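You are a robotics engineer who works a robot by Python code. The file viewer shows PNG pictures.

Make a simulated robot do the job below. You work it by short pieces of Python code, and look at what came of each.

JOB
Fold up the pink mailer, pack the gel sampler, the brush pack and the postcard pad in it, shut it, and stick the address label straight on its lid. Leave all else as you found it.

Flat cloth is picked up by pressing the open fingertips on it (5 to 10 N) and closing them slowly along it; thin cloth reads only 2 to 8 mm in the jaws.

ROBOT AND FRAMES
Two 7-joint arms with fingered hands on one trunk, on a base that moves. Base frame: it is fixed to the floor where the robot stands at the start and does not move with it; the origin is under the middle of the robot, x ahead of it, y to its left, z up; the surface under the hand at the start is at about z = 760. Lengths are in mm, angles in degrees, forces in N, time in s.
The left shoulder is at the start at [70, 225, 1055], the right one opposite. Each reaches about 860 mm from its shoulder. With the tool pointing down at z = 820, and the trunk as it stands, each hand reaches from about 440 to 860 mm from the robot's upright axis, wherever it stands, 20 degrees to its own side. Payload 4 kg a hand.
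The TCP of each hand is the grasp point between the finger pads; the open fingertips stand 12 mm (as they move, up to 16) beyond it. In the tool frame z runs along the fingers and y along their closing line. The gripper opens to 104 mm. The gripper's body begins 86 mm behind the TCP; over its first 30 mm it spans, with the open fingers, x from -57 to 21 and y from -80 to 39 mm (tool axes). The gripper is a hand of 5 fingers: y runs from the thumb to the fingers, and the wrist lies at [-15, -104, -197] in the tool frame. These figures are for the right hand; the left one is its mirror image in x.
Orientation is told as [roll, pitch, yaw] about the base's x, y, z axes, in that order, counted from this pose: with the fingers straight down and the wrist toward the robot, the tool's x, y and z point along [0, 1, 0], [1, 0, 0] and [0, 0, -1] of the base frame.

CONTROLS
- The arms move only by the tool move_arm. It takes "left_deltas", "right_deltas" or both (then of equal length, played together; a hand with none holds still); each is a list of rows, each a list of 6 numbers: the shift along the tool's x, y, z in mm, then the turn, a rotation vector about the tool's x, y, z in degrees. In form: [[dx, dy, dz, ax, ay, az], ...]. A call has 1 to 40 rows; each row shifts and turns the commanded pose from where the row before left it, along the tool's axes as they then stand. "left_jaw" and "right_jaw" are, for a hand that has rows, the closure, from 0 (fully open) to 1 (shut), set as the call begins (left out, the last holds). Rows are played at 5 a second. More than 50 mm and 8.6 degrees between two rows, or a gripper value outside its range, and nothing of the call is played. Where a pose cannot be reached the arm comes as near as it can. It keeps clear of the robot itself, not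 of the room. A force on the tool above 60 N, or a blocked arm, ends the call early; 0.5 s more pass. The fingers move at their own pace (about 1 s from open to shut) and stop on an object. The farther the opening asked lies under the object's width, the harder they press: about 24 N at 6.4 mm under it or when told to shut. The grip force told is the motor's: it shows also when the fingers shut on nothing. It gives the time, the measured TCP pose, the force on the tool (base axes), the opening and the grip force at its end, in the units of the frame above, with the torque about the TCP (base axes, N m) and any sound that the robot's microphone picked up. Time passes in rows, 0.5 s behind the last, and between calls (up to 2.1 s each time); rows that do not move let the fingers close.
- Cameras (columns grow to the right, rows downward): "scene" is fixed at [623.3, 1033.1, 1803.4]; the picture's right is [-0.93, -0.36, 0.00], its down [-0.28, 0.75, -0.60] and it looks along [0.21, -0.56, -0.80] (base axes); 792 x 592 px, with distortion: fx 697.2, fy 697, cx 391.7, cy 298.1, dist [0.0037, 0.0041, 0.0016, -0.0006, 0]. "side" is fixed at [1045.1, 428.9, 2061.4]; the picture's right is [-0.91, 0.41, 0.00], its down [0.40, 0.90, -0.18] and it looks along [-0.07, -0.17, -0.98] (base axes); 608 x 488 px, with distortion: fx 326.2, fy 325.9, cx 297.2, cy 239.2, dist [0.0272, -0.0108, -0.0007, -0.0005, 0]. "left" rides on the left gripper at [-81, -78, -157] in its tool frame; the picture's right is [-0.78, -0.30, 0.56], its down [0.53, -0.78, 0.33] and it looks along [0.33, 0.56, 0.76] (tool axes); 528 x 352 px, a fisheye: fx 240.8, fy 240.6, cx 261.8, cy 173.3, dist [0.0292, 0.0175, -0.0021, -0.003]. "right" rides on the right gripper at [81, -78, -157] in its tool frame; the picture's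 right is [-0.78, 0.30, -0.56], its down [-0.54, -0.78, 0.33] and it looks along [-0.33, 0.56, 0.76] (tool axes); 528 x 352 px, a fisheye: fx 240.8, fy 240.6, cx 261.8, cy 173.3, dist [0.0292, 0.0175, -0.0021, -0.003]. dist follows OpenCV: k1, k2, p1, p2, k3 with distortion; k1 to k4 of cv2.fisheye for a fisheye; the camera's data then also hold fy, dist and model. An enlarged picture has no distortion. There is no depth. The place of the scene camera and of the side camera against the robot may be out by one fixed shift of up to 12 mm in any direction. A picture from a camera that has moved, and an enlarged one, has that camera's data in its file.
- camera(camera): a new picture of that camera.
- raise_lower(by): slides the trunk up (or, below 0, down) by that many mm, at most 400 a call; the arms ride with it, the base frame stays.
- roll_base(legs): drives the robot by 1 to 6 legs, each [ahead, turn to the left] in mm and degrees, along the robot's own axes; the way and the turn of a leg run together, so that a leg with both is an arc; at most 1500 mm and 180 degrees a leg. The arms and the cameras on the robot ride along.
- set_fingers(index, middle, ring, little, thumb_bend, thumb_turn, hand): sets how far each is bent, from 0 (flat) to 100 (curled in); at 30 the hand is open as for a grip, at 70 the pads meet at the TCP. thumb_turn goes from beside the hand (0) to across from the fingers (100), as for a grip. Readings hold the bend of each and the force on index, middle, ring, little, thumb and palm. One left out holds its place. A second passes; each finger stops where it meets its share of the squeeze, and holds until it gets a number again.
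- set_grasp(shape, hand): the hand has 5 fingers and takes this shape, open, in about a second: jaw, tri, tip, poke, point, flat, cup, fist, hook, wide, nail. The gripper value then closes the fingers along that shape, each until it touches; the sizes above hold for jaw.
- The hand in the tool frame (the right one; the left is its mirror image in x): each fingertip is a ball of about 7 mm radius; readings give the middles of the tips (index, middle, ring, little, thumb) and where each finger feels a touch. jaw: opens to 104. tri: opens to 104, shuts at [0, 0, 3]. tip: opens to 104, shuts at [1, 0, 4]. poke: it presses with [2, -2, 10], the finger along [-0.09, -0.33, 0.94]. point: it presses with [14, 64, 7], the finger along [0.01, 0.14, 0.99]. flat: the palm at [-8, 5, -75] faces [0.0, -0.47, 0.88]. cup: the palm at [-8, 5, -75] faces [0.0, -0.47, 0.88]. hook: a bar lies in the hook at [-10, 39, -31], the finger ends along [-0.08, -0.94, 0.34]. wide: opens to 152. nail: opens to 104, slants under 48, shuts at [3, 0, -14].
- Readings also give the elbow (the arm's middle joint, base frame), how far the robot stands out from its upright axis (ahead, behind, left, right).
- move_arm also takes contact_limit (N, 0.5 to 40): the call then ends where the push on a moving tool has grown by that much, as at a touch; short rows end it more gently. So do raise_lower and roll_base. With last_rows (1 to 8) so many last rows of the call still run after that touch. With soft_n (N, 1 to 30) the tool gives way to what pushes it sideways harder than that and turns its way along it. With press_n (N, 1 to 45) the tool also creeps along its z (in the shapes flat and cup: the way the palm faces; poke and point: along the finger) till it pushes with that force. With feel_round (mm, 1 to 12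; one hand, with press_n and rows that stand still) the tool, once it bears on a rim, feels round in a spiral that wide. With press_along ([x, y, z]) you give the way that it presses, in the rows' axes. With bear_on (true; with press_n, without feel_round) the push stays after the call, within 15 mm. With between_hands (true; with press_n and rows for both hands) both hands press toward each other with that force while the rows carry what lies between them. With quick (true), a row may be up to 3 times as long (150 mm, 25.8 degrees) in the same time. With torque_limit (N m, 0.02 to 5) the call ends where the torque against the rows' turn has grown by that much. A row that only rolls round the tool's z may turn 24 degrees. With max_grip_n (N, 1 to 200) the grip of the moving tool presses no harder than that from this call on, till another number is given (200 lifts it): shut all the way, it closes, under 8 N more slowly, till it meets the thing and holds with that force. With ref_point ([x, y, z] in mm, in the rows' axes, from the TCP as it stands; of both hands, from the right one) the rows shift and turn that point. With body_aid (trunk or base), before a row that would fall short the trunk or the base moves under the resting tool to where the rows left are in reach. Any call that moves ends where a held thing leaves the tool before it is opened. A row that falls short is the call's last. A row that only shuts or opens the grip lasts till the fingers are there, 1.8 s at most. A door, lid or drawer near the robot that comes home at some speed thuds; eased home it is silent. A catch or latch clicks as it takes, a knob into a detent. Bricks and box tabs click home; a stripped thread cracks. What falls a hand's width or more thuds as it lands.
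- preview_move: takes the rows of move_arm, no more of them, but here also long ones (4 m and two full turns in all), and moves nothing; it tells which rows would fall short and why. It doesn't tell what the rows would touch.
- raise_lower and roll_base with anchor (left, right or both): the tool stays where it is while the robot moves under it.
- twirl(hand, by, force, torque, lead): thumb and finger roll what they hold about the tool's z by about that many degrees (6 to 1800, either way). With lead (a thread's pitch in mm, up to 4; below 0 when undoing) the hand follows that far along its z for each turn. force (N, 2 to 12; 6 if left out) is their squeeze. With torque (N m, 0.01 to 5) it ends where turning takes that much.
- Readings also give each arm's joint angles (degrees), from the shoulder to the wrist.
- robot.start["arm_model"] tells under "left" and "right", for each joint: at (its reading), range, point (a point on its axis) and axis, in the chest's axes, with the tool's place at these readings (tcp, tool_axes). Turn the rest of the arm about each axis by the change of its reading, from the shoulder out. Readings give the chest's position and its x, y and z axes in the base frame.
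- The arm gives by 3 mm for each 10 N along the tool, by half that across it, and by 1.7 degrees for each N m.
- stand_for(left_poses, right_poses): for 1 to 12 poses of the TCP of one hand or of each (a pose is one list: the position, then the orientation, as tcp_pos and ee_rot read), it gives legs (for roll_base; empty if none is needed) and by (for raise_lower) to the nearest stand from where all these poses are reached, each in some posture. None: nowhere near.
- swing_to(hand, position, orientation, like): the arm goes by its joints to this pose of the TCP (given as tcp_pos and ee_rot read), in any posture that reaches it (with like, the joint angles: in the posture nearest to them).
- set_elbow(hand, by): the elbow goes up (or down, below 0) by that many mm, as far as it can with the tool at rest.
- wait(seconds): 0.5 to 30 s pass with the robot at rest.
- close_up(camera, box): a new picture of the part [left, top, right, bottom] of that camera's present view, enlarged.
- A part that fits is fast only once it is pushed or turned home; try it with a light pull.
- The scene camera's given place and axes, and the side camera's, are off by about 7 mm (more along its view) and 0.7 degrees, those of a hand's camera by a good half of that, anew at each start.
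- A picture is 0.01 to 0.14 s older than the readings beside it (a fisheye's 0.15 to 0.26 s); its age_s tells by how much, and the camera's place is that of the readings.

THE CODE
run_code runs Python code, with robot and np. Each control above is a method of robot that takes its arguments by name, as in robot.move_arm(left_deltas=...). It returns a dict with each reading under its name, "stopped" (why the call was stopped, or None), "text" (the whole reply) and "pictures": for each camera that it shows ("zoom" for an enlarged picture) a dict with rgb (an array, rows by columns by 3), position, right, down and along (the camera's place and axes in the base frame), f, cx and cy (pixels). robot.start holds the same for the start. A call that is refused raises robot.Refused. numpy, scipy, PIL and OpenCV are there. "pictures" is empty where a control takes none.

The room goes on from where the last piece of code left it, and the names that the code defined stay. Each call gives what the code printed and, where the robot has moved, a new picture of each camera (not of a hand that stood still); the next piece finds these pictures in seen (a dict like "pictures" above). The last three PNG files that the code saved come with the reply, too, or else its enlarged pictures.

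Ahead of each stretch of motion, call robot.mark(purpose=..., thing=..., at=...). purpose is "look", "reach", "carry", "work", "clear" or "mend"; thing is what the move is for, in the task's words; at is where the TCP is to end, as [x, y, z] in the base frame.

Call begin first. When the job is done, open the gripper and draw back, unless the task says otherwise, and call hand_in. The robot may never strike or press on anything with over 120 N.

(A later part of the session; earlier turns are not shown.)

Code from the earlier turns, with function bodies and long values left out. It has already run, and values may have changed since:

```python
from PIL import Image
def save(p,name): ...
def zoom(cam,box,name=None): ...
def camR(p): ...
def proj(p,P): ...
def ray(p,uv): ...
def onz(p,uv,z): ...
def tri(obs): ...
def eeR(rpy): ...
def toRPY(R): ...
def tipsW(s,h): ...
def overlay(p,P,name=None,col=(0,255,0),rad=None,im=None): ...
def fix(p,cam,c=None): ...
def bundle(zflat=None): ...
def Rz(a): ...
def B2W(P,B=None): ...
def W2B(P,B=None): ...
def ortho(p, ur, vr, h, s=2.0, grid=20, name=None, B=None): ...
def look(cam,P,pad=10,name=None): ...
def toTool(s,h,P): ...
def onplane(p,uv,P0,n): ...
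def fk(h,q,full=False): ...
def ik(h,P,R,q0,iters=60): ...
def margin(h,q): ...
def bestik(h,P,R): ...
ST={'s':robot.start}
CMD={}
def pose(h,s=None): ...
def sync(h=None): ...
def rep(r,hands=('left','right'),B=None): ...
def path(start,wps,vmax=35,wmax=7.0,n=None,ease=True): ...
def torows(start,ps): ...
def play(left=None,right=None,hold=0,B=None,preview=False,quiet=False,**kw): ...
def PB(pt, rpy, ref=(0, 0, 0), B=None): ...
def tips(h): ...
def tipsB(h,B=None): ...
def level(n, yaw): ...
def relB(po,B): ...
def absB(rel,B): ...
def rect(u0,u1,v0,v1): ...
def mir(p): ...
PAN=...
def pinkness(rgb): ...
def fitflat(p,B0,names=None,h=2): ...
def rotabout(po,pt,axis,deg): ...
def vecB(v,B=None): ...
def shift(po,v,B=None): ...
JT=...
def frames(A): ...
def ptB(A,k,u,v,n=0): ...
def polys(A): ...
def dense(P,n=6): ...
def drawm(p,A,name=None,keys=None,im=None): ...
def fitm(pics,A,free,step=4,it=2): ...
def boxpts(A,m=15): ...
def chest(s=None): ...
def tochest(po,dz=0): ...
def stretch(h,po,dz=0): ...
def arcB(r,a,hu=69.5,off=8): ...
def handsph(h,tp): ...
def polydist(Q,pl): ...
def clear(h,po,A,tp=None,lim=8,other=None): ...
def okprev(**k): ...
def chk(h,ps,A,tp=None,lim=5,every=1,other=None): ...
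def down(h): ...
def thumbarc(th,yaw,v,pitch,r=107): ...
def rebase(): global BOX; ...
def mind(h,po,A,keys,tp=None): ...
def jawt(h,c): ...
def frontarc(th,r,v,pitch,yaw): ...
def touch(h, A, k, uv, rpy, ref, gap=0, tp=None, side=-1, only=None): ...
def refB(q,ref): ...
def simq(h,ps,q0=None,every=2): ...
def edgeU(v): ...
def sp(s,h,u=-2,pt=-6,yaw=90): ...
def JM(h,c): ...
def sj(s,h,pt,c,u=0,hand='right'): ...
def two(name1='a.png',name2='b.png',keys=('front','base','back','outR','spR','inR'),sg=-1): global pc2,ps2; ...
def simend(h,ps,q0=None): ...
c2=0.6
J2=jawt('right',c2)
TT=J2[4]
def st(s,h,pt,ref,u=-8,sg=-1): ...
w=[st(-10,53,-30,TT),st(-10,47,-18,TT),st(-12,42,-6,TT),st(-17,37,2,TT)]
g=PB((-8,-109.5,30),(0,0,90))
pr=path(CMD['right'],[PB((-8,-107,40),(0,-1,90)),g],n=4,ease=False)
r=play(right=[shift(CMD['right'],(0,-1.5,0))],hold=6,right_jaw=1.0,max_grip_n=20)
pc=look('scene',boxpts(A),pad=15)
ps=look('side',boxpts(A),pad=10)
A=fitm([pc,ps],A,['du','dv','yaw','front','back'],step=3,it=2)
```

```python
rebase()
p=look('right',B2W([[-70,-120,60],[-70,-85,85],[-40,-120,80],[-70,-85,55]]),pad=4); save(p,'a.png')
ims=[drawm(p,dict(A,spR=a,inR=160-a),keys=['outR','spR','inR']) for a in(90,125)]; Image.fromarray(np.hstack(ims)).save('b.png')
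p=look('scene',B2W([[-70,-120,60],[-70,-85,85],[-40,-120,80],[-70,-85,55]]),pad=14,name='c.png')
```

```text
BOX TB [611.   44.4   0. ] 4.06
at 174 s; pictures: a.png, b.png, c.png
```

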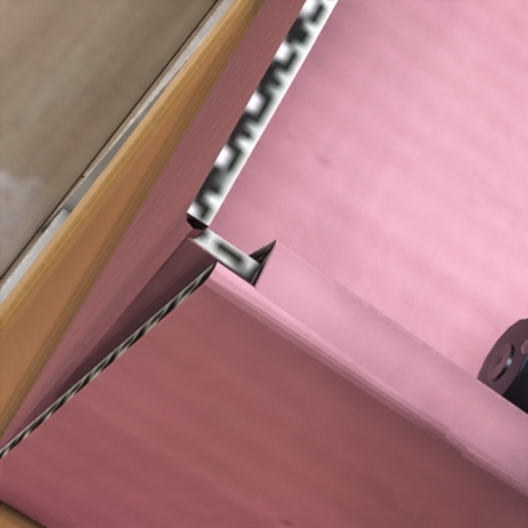

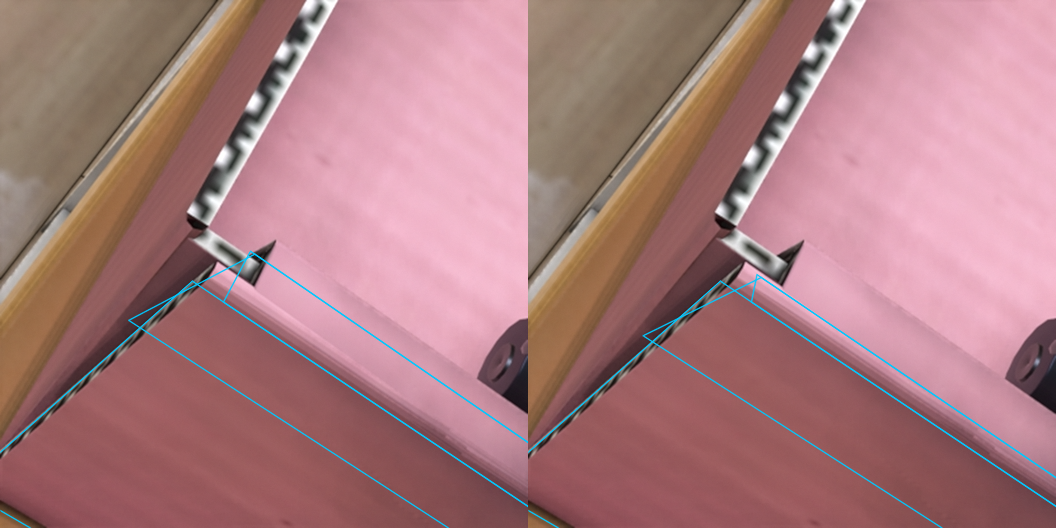

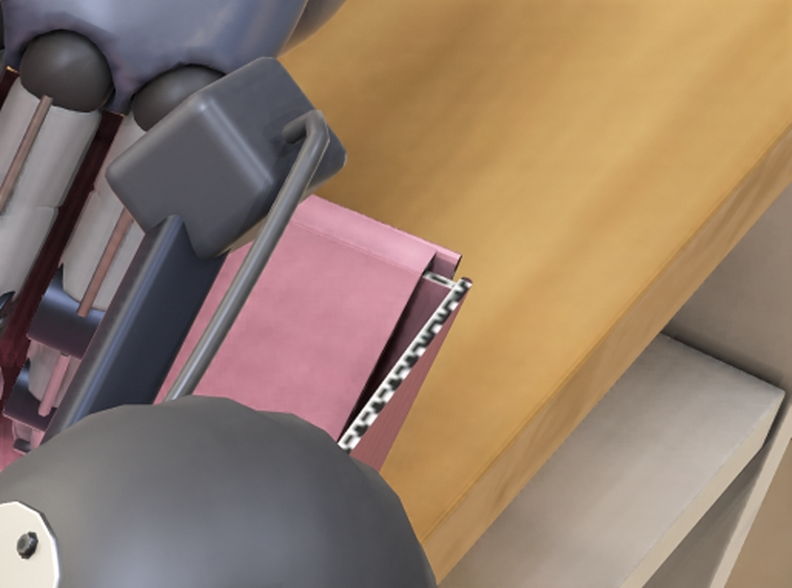

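```python
up0=CMD['right']; hp=B2W([0,-112,1]); axu=vecB([1,0,0])
g=rotabout(up0,hp,axu,12.0); print(W2B(g[0]))
pr=path(up0,[g],n=7); okprev(right=pr)
robot.mark(purpose='work',thing='pink mailer',at=g[0].tolist())
r=play(right=pr,hold=3,right_jaw=1.0,max_grip_n=200); rep(r,('left',)); print(r.get('right_touch'),tipsB('right'))
A.update(outR=80,feR=82,beR=82)
pc=look('scene',boxpts(A),pad=15); ps=look('side',boxpts(A),pad=10)
A=fitm([pc,ps],A,['du','dv','yaw','front','back'],step=3,it=2)
two(keys=('front','base','back','outR','spR','inR')); zoom('left',[440,110,528,215],'c.png');
```

```text
[  -7.3 -113.4   30.4]
t 177.1 stopped: None
  right tcpB [  -8.7 -113.9   30.4] rpyB [ -0.1 -11.8  91. ] F_B [-1.  -1.3  0.1] w 15.0 g 23.8 ff [8.6, 4.5, 3.1, 1.7, 17.8, 0.0]
   left_mean force [0.43, 0.18, 2.1]
   right_mean force [-0.43, -0.06, 0.04]
   err right [-1.4 -0.5  0. ] 0.5
   >> right joints allow a turn about the tool's z of: [140.0, -110.0]
t 177.1 stopped: None
  left tcpB [ -6.8 142.7  46.7] rpyB [-19.7   5.9   9.6] F_B [0.3 0.1 2.2] w 151.7 g 0.1 ff [1.0, 0.0, 0.0, 0.0, 2.0, 0.0]
   left_mean force [0.43, 0.18, 2.1]
   right_mean force [-0.43, -0.06, 0.04]
[[6.1, 11.7, 2.2], [-10.6, 11.1, 2.1], [-27.1, 11.9, -1.1], [-41.8, 14.2, -13.4], [-0.1, 1.3, 1.1]] [[ -14.8  -96.8   30.9]
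 [   1.3  -97.6   31.3]
 [  17.8  -97.7   33.4]
 [  32.4  -96.7   45.5]
 [  -8.7 -117.3   29.5]]
{'pitch': 0.0, 'dh': 0.0, 'du': 0.1, 'front': 87.7, 'dv': 3.2, 'yaw': -0.1, 'back': 84.7, 'lid': 1.5, 'outL': 0.1, 'outR': 80.0, 'duR': 2.9, 'feR': 82.0, 'beR': 82.0, 'spR': 90.0, 'inR': 88.0, 'beL': 10.0, 'feL': 3.0, 'roll': 0.0}
at 177 s; pictures: scene, right, side, a.png, b.png, c.png
```

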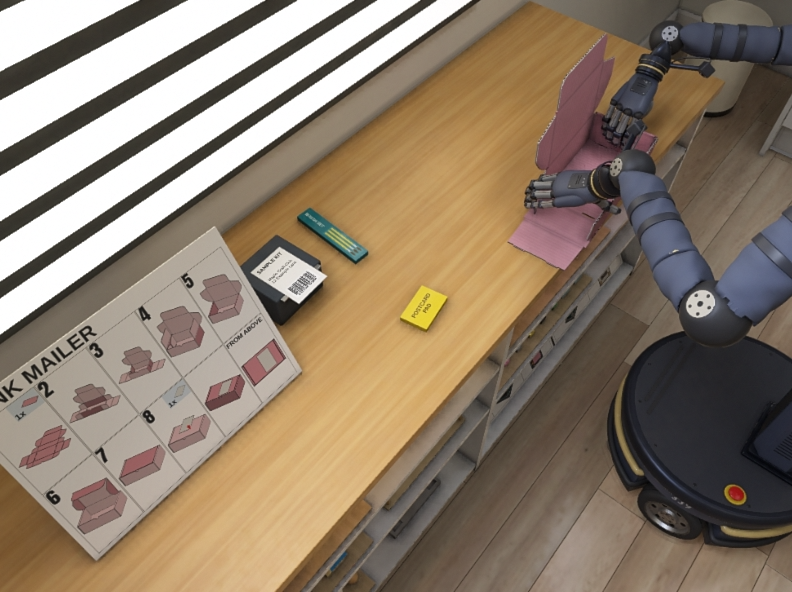

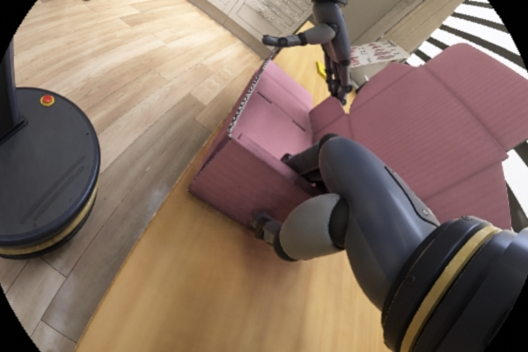

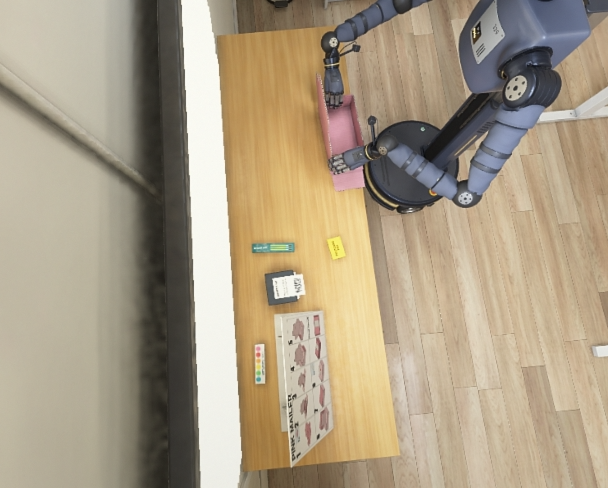

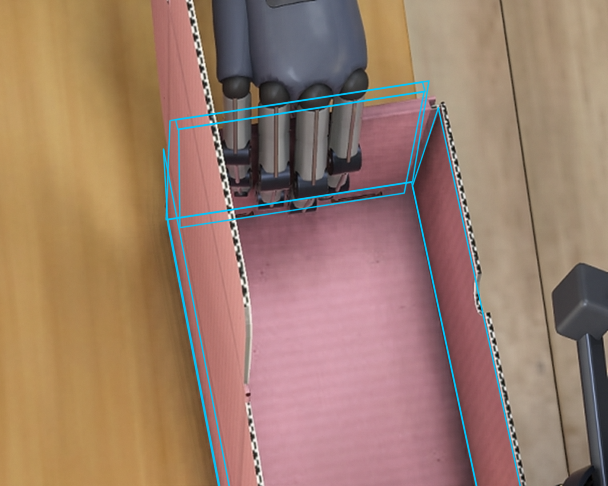

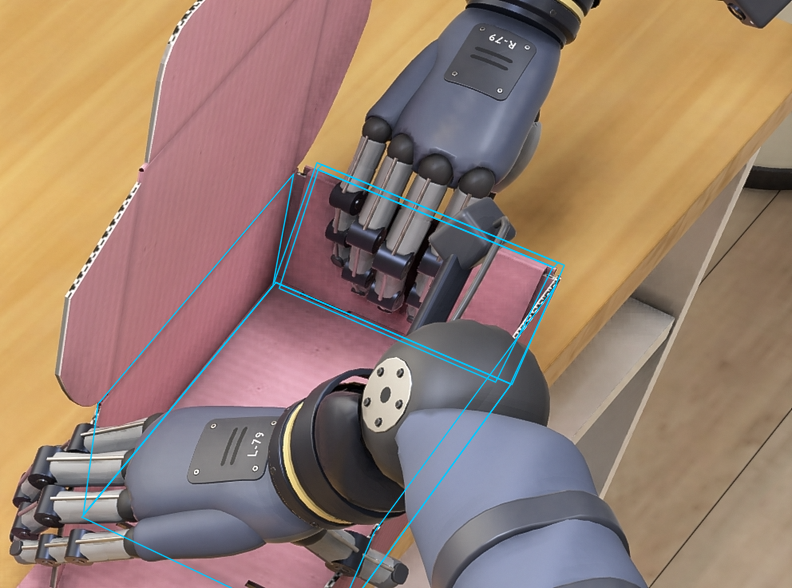

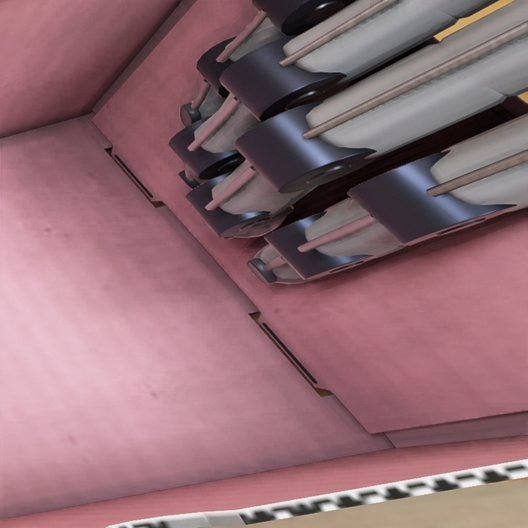

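```python
rebase(); print(ST['s']['text'][-400:])
A.update(outR=89,feR=89,beR=89)
zoom('left',[478,162,498,192],'a.png'); zoom('left',[455,138,475,168],'b.png')
p=look('side',B2W([[-70,-125,60],[70,-125,75],[70,-85,0],[-70,-85,0]]),pad=4); drawm(p,A,'c.png',keys=['base','outR','inR']);
```

```text
BOX TB [610.9  47.6   0. ] 3.97
ngles: [33.6, 23.8, -41.3, 69.0, 86.5, -71.4, -80.6]
right_elbow: [228.7, -426.3, 1008.7]
right joints allow a turn about the tool's z of: [140.0, -110.0]
trunk travel left (down, up): [-750.0, 190.0]
robot x, y, heading: [101.5, -19.9, -18.6]
stands out: [587.0, 270.0, 512.0, 426.0]
chest position: [101.1, -16.5, 1254.5]
chest axes: [[0.9473, -0.3204, 0.0], [0.3204, 0.9473, 0.0], [0.0, 0.0, 1.0]]
at 177 s; pictures: a.png, b.png, c.png
```

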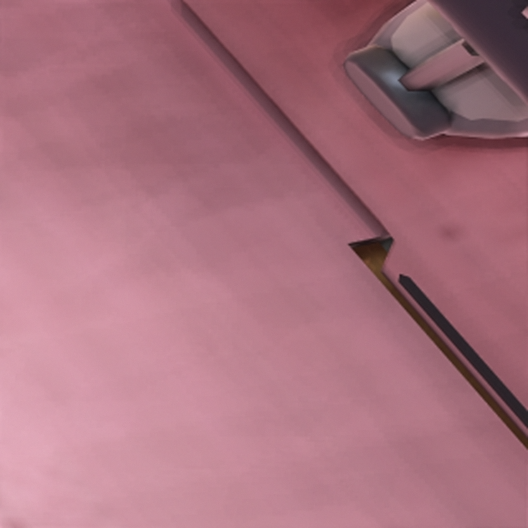

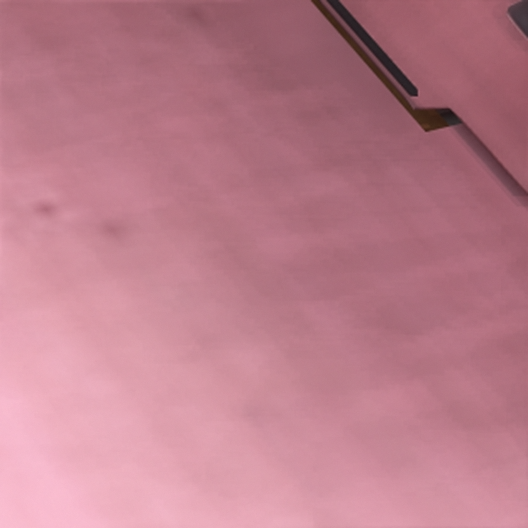

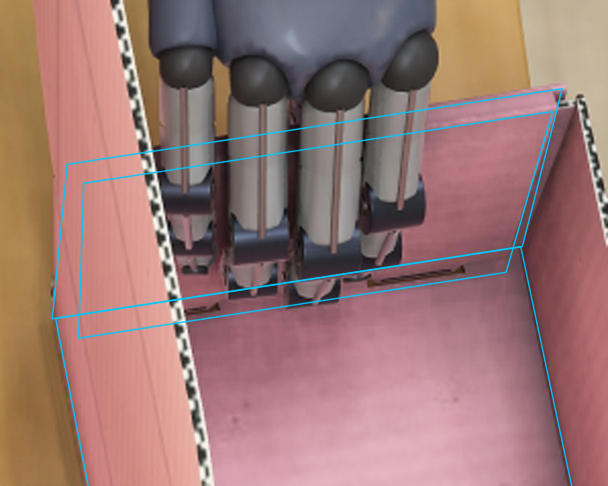

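```python
g=rotabout(CMD['right'],B2W([0,-110,14]),vecB([1,0,0]),-14.0); g=shift(g,(0,0,-1.5)); print(W2B(g[0]))
pr=path(CMD['right'],[g],n=7)
robot.mark(purpose='work',thing='pink mailer',at=g[0].tolist())
r=play(right=pr,hold=2); rep(r,('left',)); print(r.get('right_touch'),tipsB('right')); print([k for k in r if not k.startswith(('left','right'))])
pc=look('scene',boxpts(A),pad=15); ps=look('side',boxpts(A),pad=10)
A=fitm([pc,ps],A,['du','dv','yaw','front','back'],step=3,it=2)
zoom('left',[440,110,528,215],'a.png'); zoom('left',[484,170,510,204],'b.png')
p=look('side',B2W([[-70,-125,60],[70,-125,75],[70,-85,0],[-70,-85,0]]),pad=4); drawm(p,A,'c.png',keys=['base','outR','inR']);
```

```text
[  -7.2 -112.4   30. ]
t 179.3 stopped: None
  right tcpB [  -6.7 -112.4   31.3] rpyB [ 0.   2.1 90.6] F_B [ 0.1 -3.4 -0.9] w 11.5 g 24.4 ff [7.7, 4.9, 2.1, 0.1, 17.2, 0.0]
   left_mean force [0.01, 1.88, 2.57]
   right_mean force [-1.24, -2.68, 0.0]
   err right [ 0.5 -0.1  1.3] 0.1
   >> right joints allow a turn about the tool's z of: [140.0, -120.0]
t 179.3 stopped: None
  left tcpB [ -7.2 139.8  47. ] rpyB [-19.7   5.9   9.8] F_B [0.4 2.2 2.7] w 151.7 g 0.1 ff [1.4, 0.0, 0.0, 0.0, 2.4, 0.0]
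   left_mean force [0.01, 1.88, 2.57]
   right_mean force [-1.24, -2.68, 0.0]
[[6.4, 9.6, 2.4], [-10.7, 9.1, 1.9], [-26.4, 8.5, -0.9], None, [0.5, 0.2, 2.2]] [[ -12.4  -98.6   27.9]
 [   4.7  -98.    29.2]
 [  21.5  -98.1   32.1]
 [  35.3  -94.2   43.8]
 [  -5.9 -118.1   29.8]]
['stopped', 'text', 'time', 'trunk travel left (down, up)', 'robot x, y, heading', 'stands out', 'chest position', 'chest axes', 'pictures']
{'pitch': 0.0, 'dh': 0.0, 'du': 0.3, 'front': 88.0, 'dv': 1.3, 'yaw': 0.0, 'back': 84.7, 'lid': 1.5, 'outL': 0.1, 'outR': 89.0, 'duR': 2.9, 'feR': 89.0, 'beR': 89.0, 'spR': 90.0, 'inR': 88.0, 'beL': 10.0, 'feL': 3.0, 'roll': 0.0}
at 179 s; pictures: scene, right, side, a.png, b.png, c.png
```

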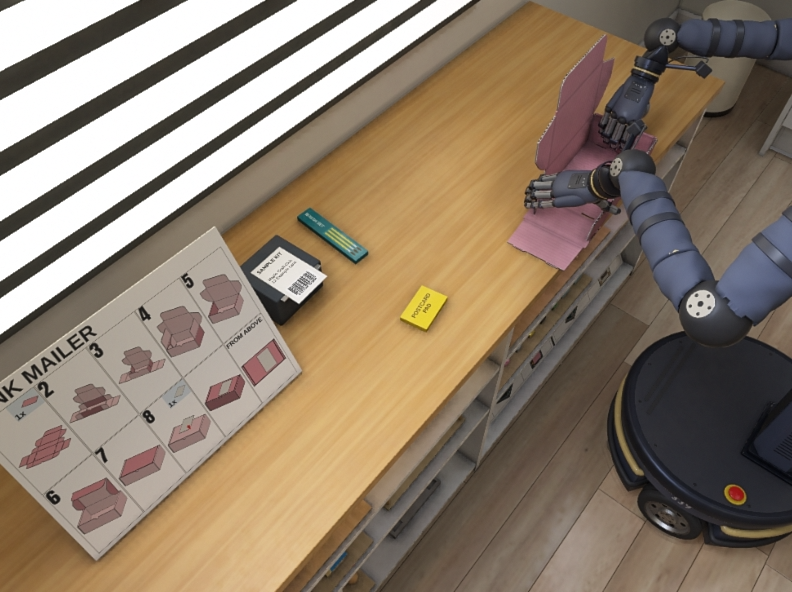

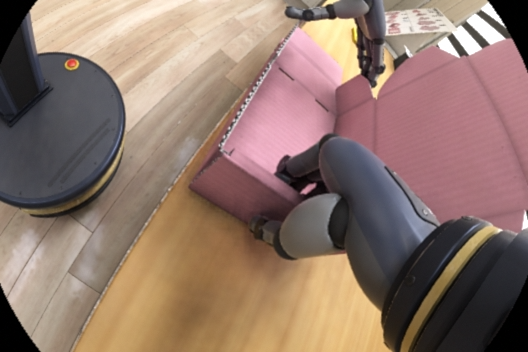

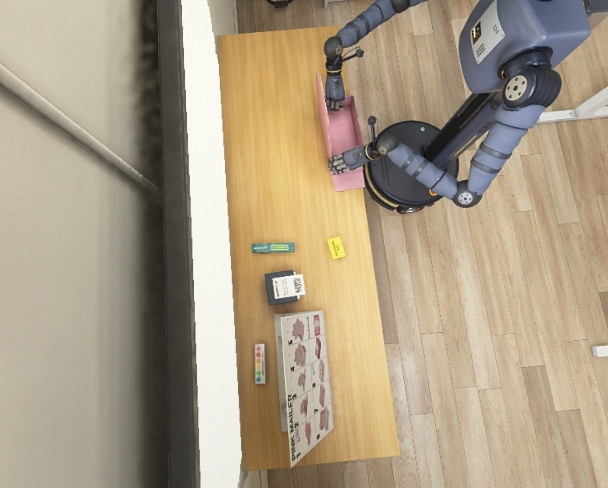

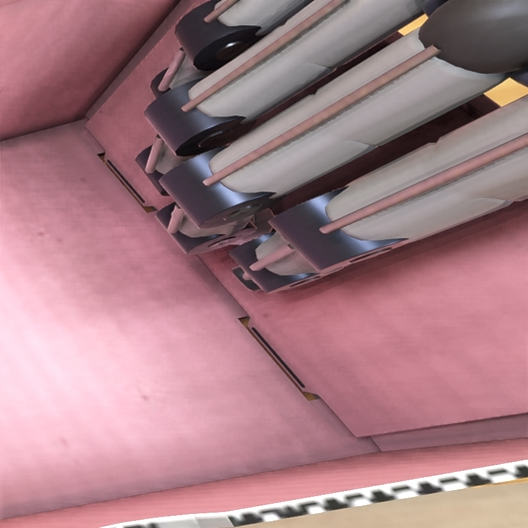

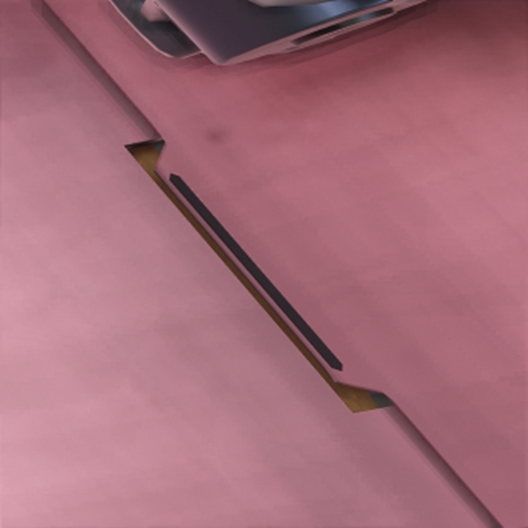

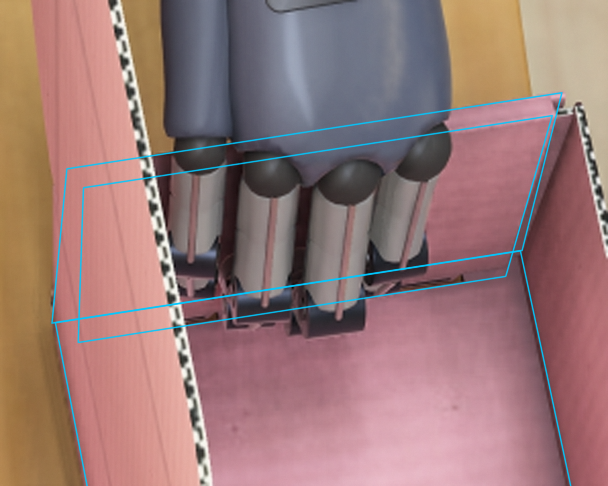

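```python
import inspect
print(PAN); print(JT)
print(ST['s']['text'])
ps=fix(robot.camera(camera='side')['pictures']['side'],'side'); pc=fix(robot.camera(camera='scene')['pictures']['scene'],'scene')
save(ps,'side.png'); save(pc,'scene.png')
```

```text
{'base': [(-69, -112), (69, -112), (69, 112), (-69, 112)], 'front': [(-140, -109.5), (-69, -109.5), (-69, 109.5), (-140, 109.5)], 'back': [(69, -109.5), (141.5, -109.5), (141.5, 109.5), (69, 109.5)], 'lid': [(141.5, -101), (275, -101), (275, 101), (141.5, 101)], 'tuck': [(275, -96), (322, -96), (336, -90), (342, -76), (342, 76), (336, 90), (322, 96), (275, 96)], 'feL': [(-72, 109.5), (-72, 170), (-76, 174), (-123, 174), (-136, 150), (-138.5, 109.5)], 'beL': [(72, 109.5), (72, 170), (76, 174), (124, 174), (137, 150), (140, 109.5)], 'outL': [(-69.5, 112), (70, 112), (70, 185.5), (-69.5, 185.5)], 'spL': [(-66, 185.5), (67, 185.5), (67, 192), (-66, 192)], 'inL': [(-65.5, 192), (66.5, 192), (64, 263), (-62.5, 263)], 'duL': [(144, 101), (147, 116), (155, 130), (172, 145), (201, 165), (246, 165), (269, 101)], 'feR': [(-72, -109.5), (-72, -170), (-76, -174), (-123, -174), (-136, -150), (-138.5, -109.5)], 'beR': [(72, -109.5), (72, -170), (76, -174), (124, -174), (137, -150), (140, -109.5)], 'outR': [(-69.5, -112), (70, -112), (70, -185.5), (-69.5, -185.5)], 'spR': [(-66, -185.5), (67, -185.5), (67, -192), (-66, -192)], 'inR': [(-65.5, -192), (66.5, -192), (64, -263), (-62.5, -263)], 'duR': [(144, -101), (147, -116), (155, -130), (172, -145), (201, -165), (246, -165), (269, -101)]}
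{'front': ('base', (-69, 0), (0, 1, 0)), 'back': ('base', (69.5, 0), (0, -1, 0)), 'lid': ('back', (141.5, 0), (0, -1, 0)), 'tuck': ('lid', (275, 0), (0, -1, 0)), 'feL': ('front', (0, 109.5), (1, 0, 0)), 'beL': ('back', (0, 109.5), (1, 0, 0)), 'outL': ('base', (0, 112), (1, 0, 0)), 'spL': ('outL', (0, 185.5), (1, 0, 0)), 'inL': ('spL', (0, 192), (1, 0, 0)), 'duL': ('lid', (0, 101), (1, 0, 0)), 'feR': ('front', (0, -109.5), (-1, 0, 0)), 'beR': ('back', (0, -109.5), (-1, 0, 0)), 'outR': ('base', (0, -112), (-1, 0, 0)), 'spR': ('outR', (0, -185.5), (-1, 0, 0)), 'inR': ('spR', (0, -192), (-1, 0, 0)), 'duR': ('lid', (0, -101), (-1, 0, 0))}
time: 179.3
left_tcp_pos: [622.5, -14.8, 807.0]
left_ee_rot: [-19.7, 5.9, -5.0]
left_contact_force: [0.9, 2.0, 2.7]
left_mean force: [0.01, 1.88, 2.57]
left_wrist_torque: [0.03, 0.14, 0.06]
left_width: 151.7
left_grasp_force: 0.1
left_shape: wide
left_bend: [14.0, 16.0, 12.0, 0.0, 0.0, 100.0]
left_finger forces: [1.4, 0.0, 0.0, 0.0, 2.4, 0.0]
left_fingertips: [[-5.4, 82.3, -14.9], [11.4, 83.3, -14.6], [28.5, 84.4, -16.4], [45.5, 77.5, -37.0], [0.5, -83.2, -14.8]]
left_touch: [[-8.2, 71.7, -27.2], -, -, -, [2.3, -66.5, -18.6]]
left_joint angles: [16.9, 41.2, -43.8, 107.4, 21.0, -59.5, 70.7]
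left_elbow: [391.6, 342.7, 1013.6]
right_tcp_pos: [558.4, -258.8, 791.3]
right_ee_rot: [0.0, 2.1, 75.8]
right_contact_force: [-0.8, -3.3, -0.9]
right_mean force: [-1.24, -2.68, 0.0]
right_wrist_torque: [0.0, 0.08, 0.07]
right_width: 11.5
right_grasp_force: 24.4
right_shape: jaw
right_bend: [66.0, 66.0, 66.0, 65.0, 72.0, 100.0]
right_finger forces: [7.7, 4.9, 2.1, 0.1, 17.2, 0.0]
right_fingertips: [[5.5, 14.0, 2.9], [-11.6, 14.4, 1.6], [-28.4, 14.0, -1.3], [-42.2, 17.3, -13.1], [-0.7, -5.6, 1.7]]
right_touch: [[6.4, 9.6, 2.4], [-10.7, 9.1, 1.9], [-26.4, 8.5, -0.9], -, [0.5, 0.2, 2.2]]
right_joint angles: [37.5, 23.1, -48.5, 74.5, 73.1, -72.2, -66.1]
right_elbow: [249.2, -425.4, 1017.1]
right joints allow a turn about the tool's z of: [140.0, -120.0]
trunk travel left (down, up): [-750.0, 190.0]
robot x, y, heading: [101.5, -19.9, -18.6]
stands out: [586.0, 270.0, 512.0, 422.0]
chest position: [101.0, -16.7, 1254.5]
chest axes: [[0.9473, -0.3204, 0.0001], [0.3204, 0.9473, 0.0002], [-0.0001, -0.0002, 1.0]]
at 179 s; pictures: side.png, scene.png
```

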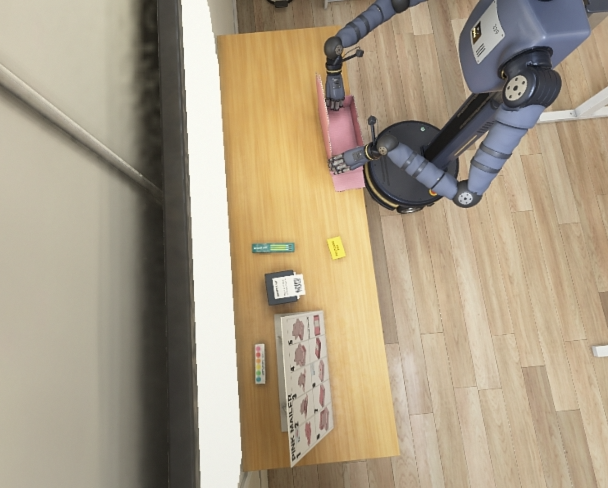

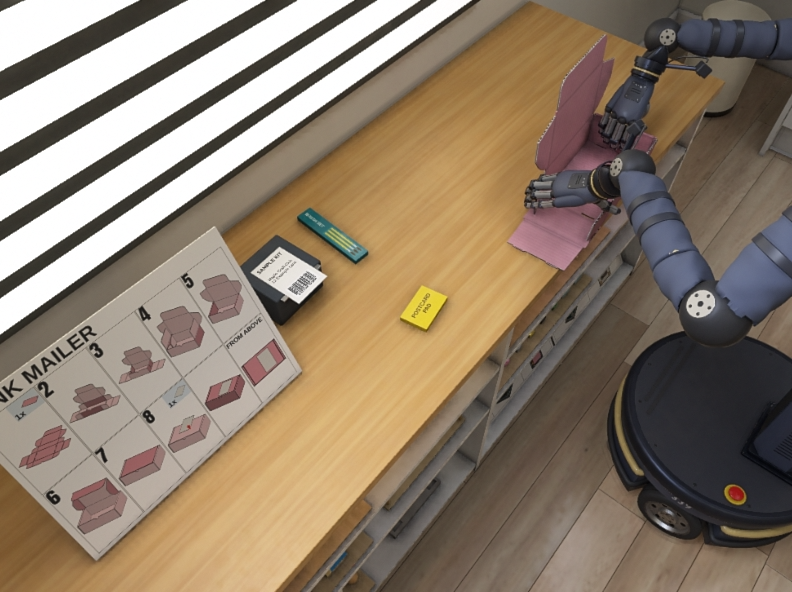

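```python
rebase()
pr=fix(robot.camera(camera='right')['pictures']['right'],'right'); save(pr,'r.png')
pl=fix(robot.camera(camera='left')['pictures']['left'],'left'); save(pl,'l.png')
p1=look('scene',B2W([[-80,-120,0],[80,-120,80],[80,-40,0],[-80,-40,0],[-80,-120,80]]),pad=5,name='z.png')
```

```text
BOX TB [611.1  48.9   0. ] 4.01
at 179 s; pictures: r.png, l.png, z.png
```

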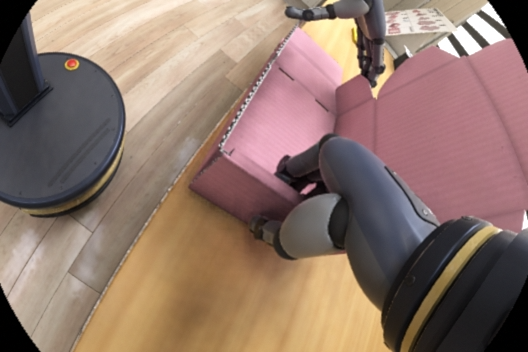

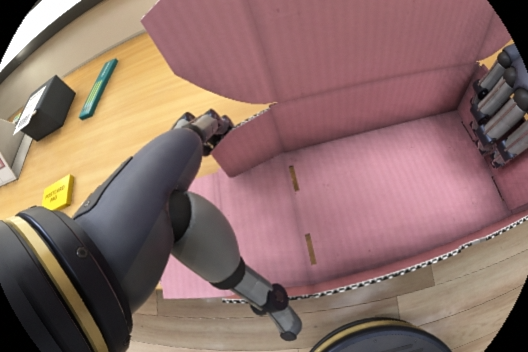

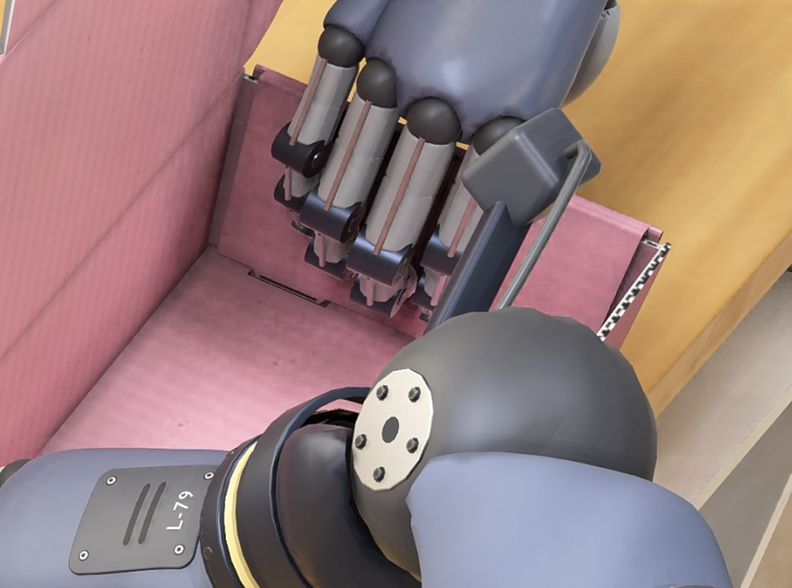

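```python
p1=look('scene',B2W([[10,-112,0],[60,-112,12],[60,-95,0],[10,-95,0]]),pad=3,name='z1.png')
p2=look('left',B2W([[-69,-112,0],[69,-112,40],[69,-85,0],[-69,-85,0]]),pad=3,name='z2.png')
p3=look('right',B2W([[-75,-118,0],[-75,-118,80],[0,-90,80],[0,-90,0],[-75,-90,80]]),pad=3,name='z3.png')
```

```text
at 179 s; pictures: z1.png, z2.png, z3.png
```

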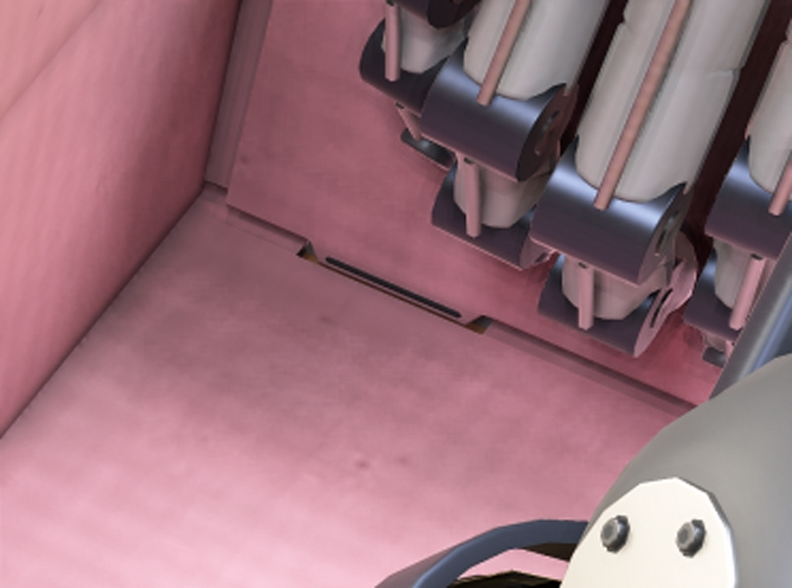

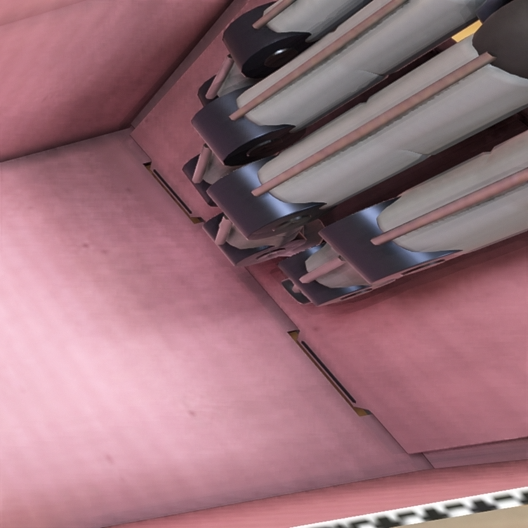

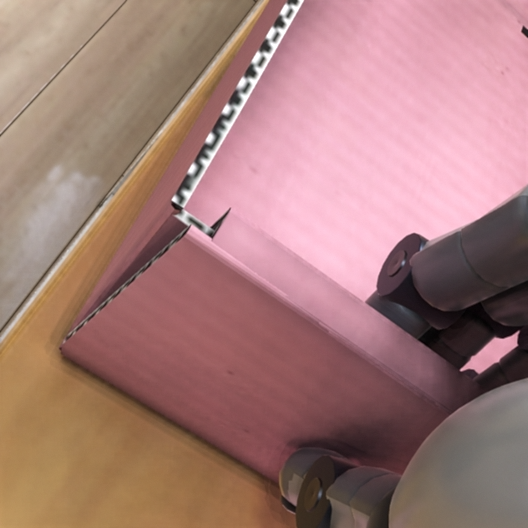

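```python
p1=look('scene',B2W([[-70,240,0],[70,240,0],[70,275,0],[-70,275,0]]),pad=3,name='z1.png')
p2=look('left',B2W([[-60,95,0],[60,95,0],[60,120,0],[-60,120,0]]),pad=3,name='z2.png')
p3=look('left',B2W([[-60,-112,0],[-15,-112,10],[-15,-95,0],[-60,-95,0]]),pad=3,name='z3.png')
```

```text
at 179 s; pictures: z1.png, z2.png, z3.png
```

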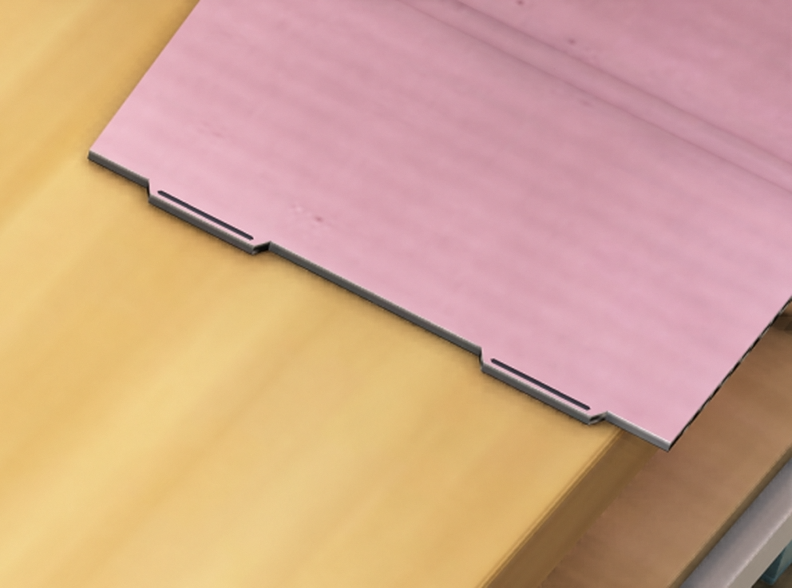

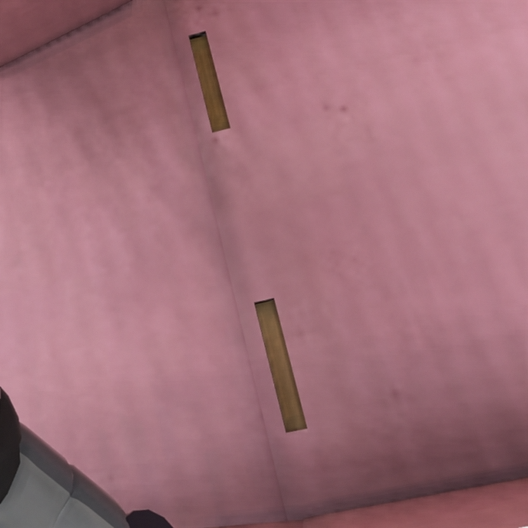

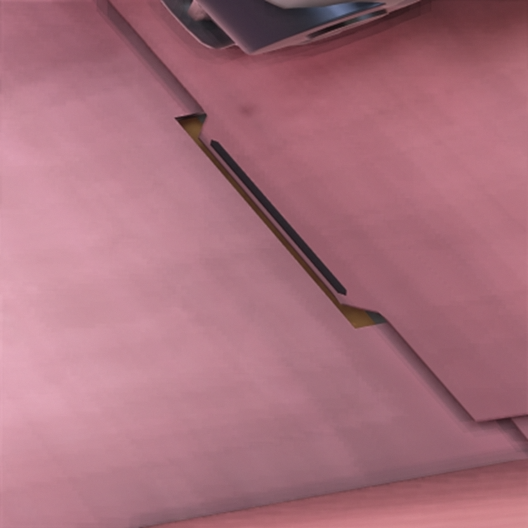

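```python
robot.mark(purpose='work',thing='pink mailer: check the right side tabs',at=pose('right')[0].tolist())
r=play(right=[CMD['right']]*3,right_jaw=0.80)
print(r['right_fingertips'],r['right_touch'])
p2=look('left',B2W([[-69,-112,0],[69,-112,75],[69,-85,0],[-69,-85,0],[-69,-112,75]]),pad=3,name='z2.png')
p3=look('left',B2W([[-60,-112,0],[-15,-112,10],[-15,-95,0],[-60,-95,0]]),pad=3,name='z3.png')
p3=look('right',B2W([[-75,-118,0],[-75,-118,80],[0,-90,80],[0,-90,0],[-75,-90,80]]),pad=3,name='z1.png')
```

```text
t 181.0 stopped: None
  right tcpB [  -8.2 -112.4   30.8] rpyB [-0.1  2.  90.7] F_B [ 0.2  0.5 -0.4] w 18.9 g 0.1 ff [0.2, 0.1, 0.0, 0.0, 0.0, 0.0]
   left_mean force [0.66, 1.38, 2.55]
   right_mean force [-0.18, -0.87, -0.21]
   err right [-0.7  1.3  0.8] 0.1
   >> right joints allow a turn about the tool's z of: [140.0, -120.0]
Traceback (most recent call last):
  File "code84", line 3, in <module>
    print(r['right_fingertips'],r['right_touch'])
                                ~^^^^^^^^^^^^^^^
KeyError: 'right_touch'
at 181 s; pictures: scene, right, side
```

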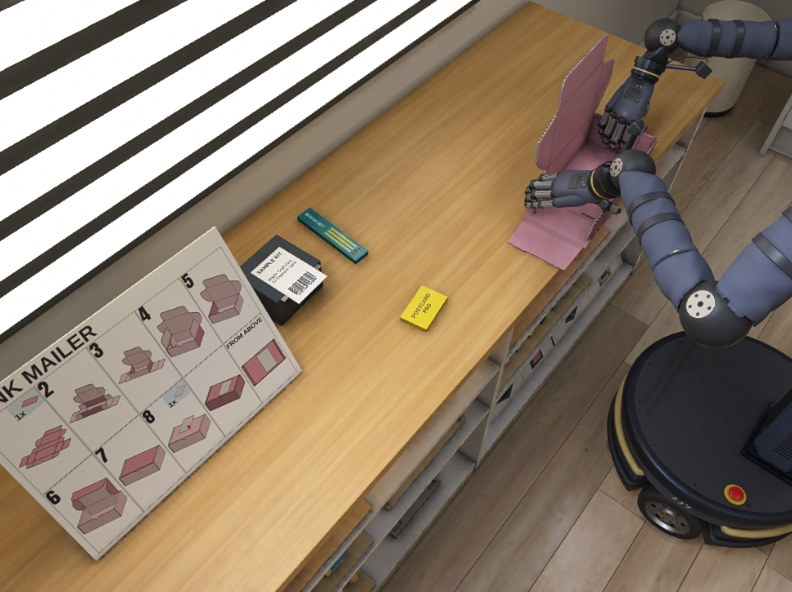

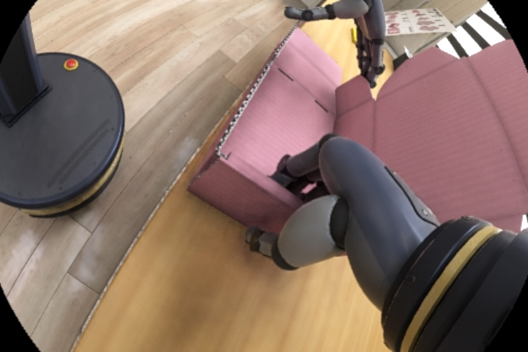

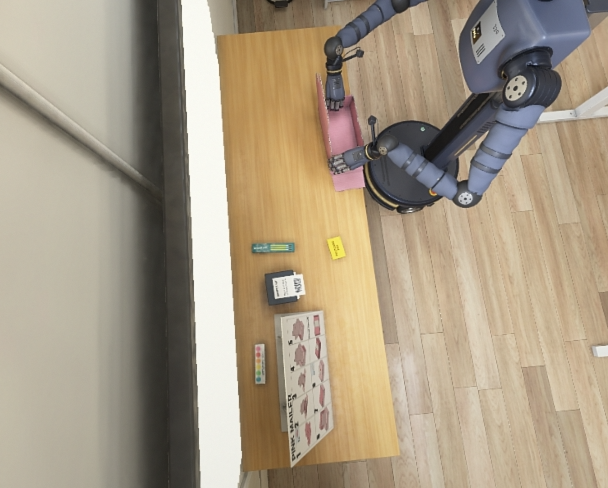

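```python
print(r['right_fingertips'])
p2=look('left',B2W([[-69,-112,0],[69,-112,75],[69,-85,0],[-69,-85,0],[-69,-112,75]]),pad=3,name='z2.png')
p3=look('left',B2W([[-60,-112,0],[-15,-112,10],[-15,-95,0],[-60,-95,0]]),pad=3,name='z3.png')
p1=look('right',B2W([[-75,-118,0],[-75,-118,80],[0,-90,80],[0,-90,0],[-75,-90,80]]),pad=3,name='z1.png')
```

```text
[[5.8, 15.3, 2.9], [-10.4, 14.8, 2.9], [-28.0, 15.9, -1.2], [-42.1, 19.1, -13.3], [0.0, -15.9, 3.5]]
at 181 s; pictures: z2.png, z3.png, z1.png
```

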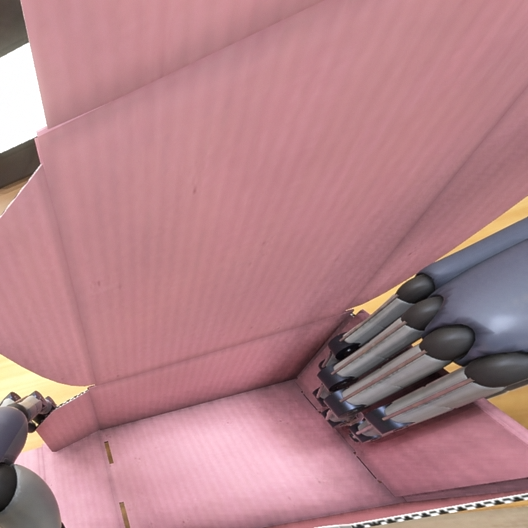

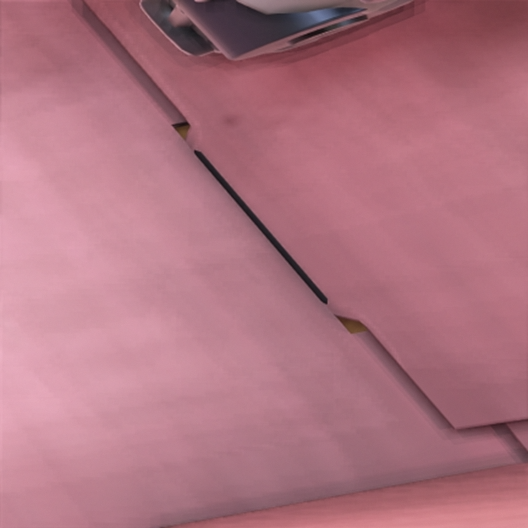

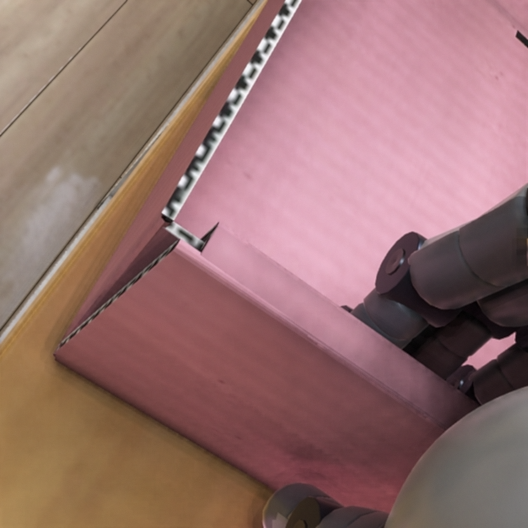

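```python
sync('right')
q1=PB((-6,-109,45),(0,1,90.5)); q2=PB((-5,-109.5,86),(0,0,90)); q3=PB((-4,-116,92),(0,0,90)); q4=PB((-4,-122.5,89),(0,0,90))
ps_=path(CMD['right'],[q1,q2,q3,q4],vmax=16)
chk('right',ps_,A,lim=3)
okprev(right=ps_)
robot.mark(purpose='work',thing='pink mailer: press the right side tabs home',at=q4[0].tolist())
r=play(right=ps_)
print(tipsB('right'))
p2=look('left',B2W([[-69,-112,0],[69,-112,85],[69,-85,0],[-69,-85,0],[-69,-112,85]]),pad=3,name='z2.png')
p1=look('right',B2W([[-75,-125,60],[-75,-125,100],[30,-90,100],[30,-90,60],[-75,-90,80]]),pad=3,name='z1.png')
p3=look('scene',B2W([[-80,-120,0],[80,-120,110],[80,-60,0],[-80,-60,0],[-80,-120,110]]),pad=5,name='z.png')
```

```text
right 0 {'middleT/inR': 0, 'indexT/inR': 1, 'ringT/inR': 2}
right 1 {'middleT/inR': 3}
t 182.8 stopped: None
  right tcpB [  -2.2 -123.1   90.6] rpyB [-0.1  0.1 90.2] F_B [ 0.1 -1.3 -0.1] w 20.4 g 0.1 ff [0.0, 0.1, 0.0, 0.1, 0.0, 0.0]
   err right [ 1.8 -0.6  1.6] 0.2
   >> right joints allow a turn about the tool's z of: [160.0, -130.0]
[[  -7.9 -106.4   87. ]
 [   9.3 -105.9   87.8]
 [  26.  -104.8   90.8]
 [  40.2 -103.1  102.8]
 [  -1.8 -141.5   87.5]]
at 183 s; pictures: scene, right, side, z2.png, z1.png, z.png
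```

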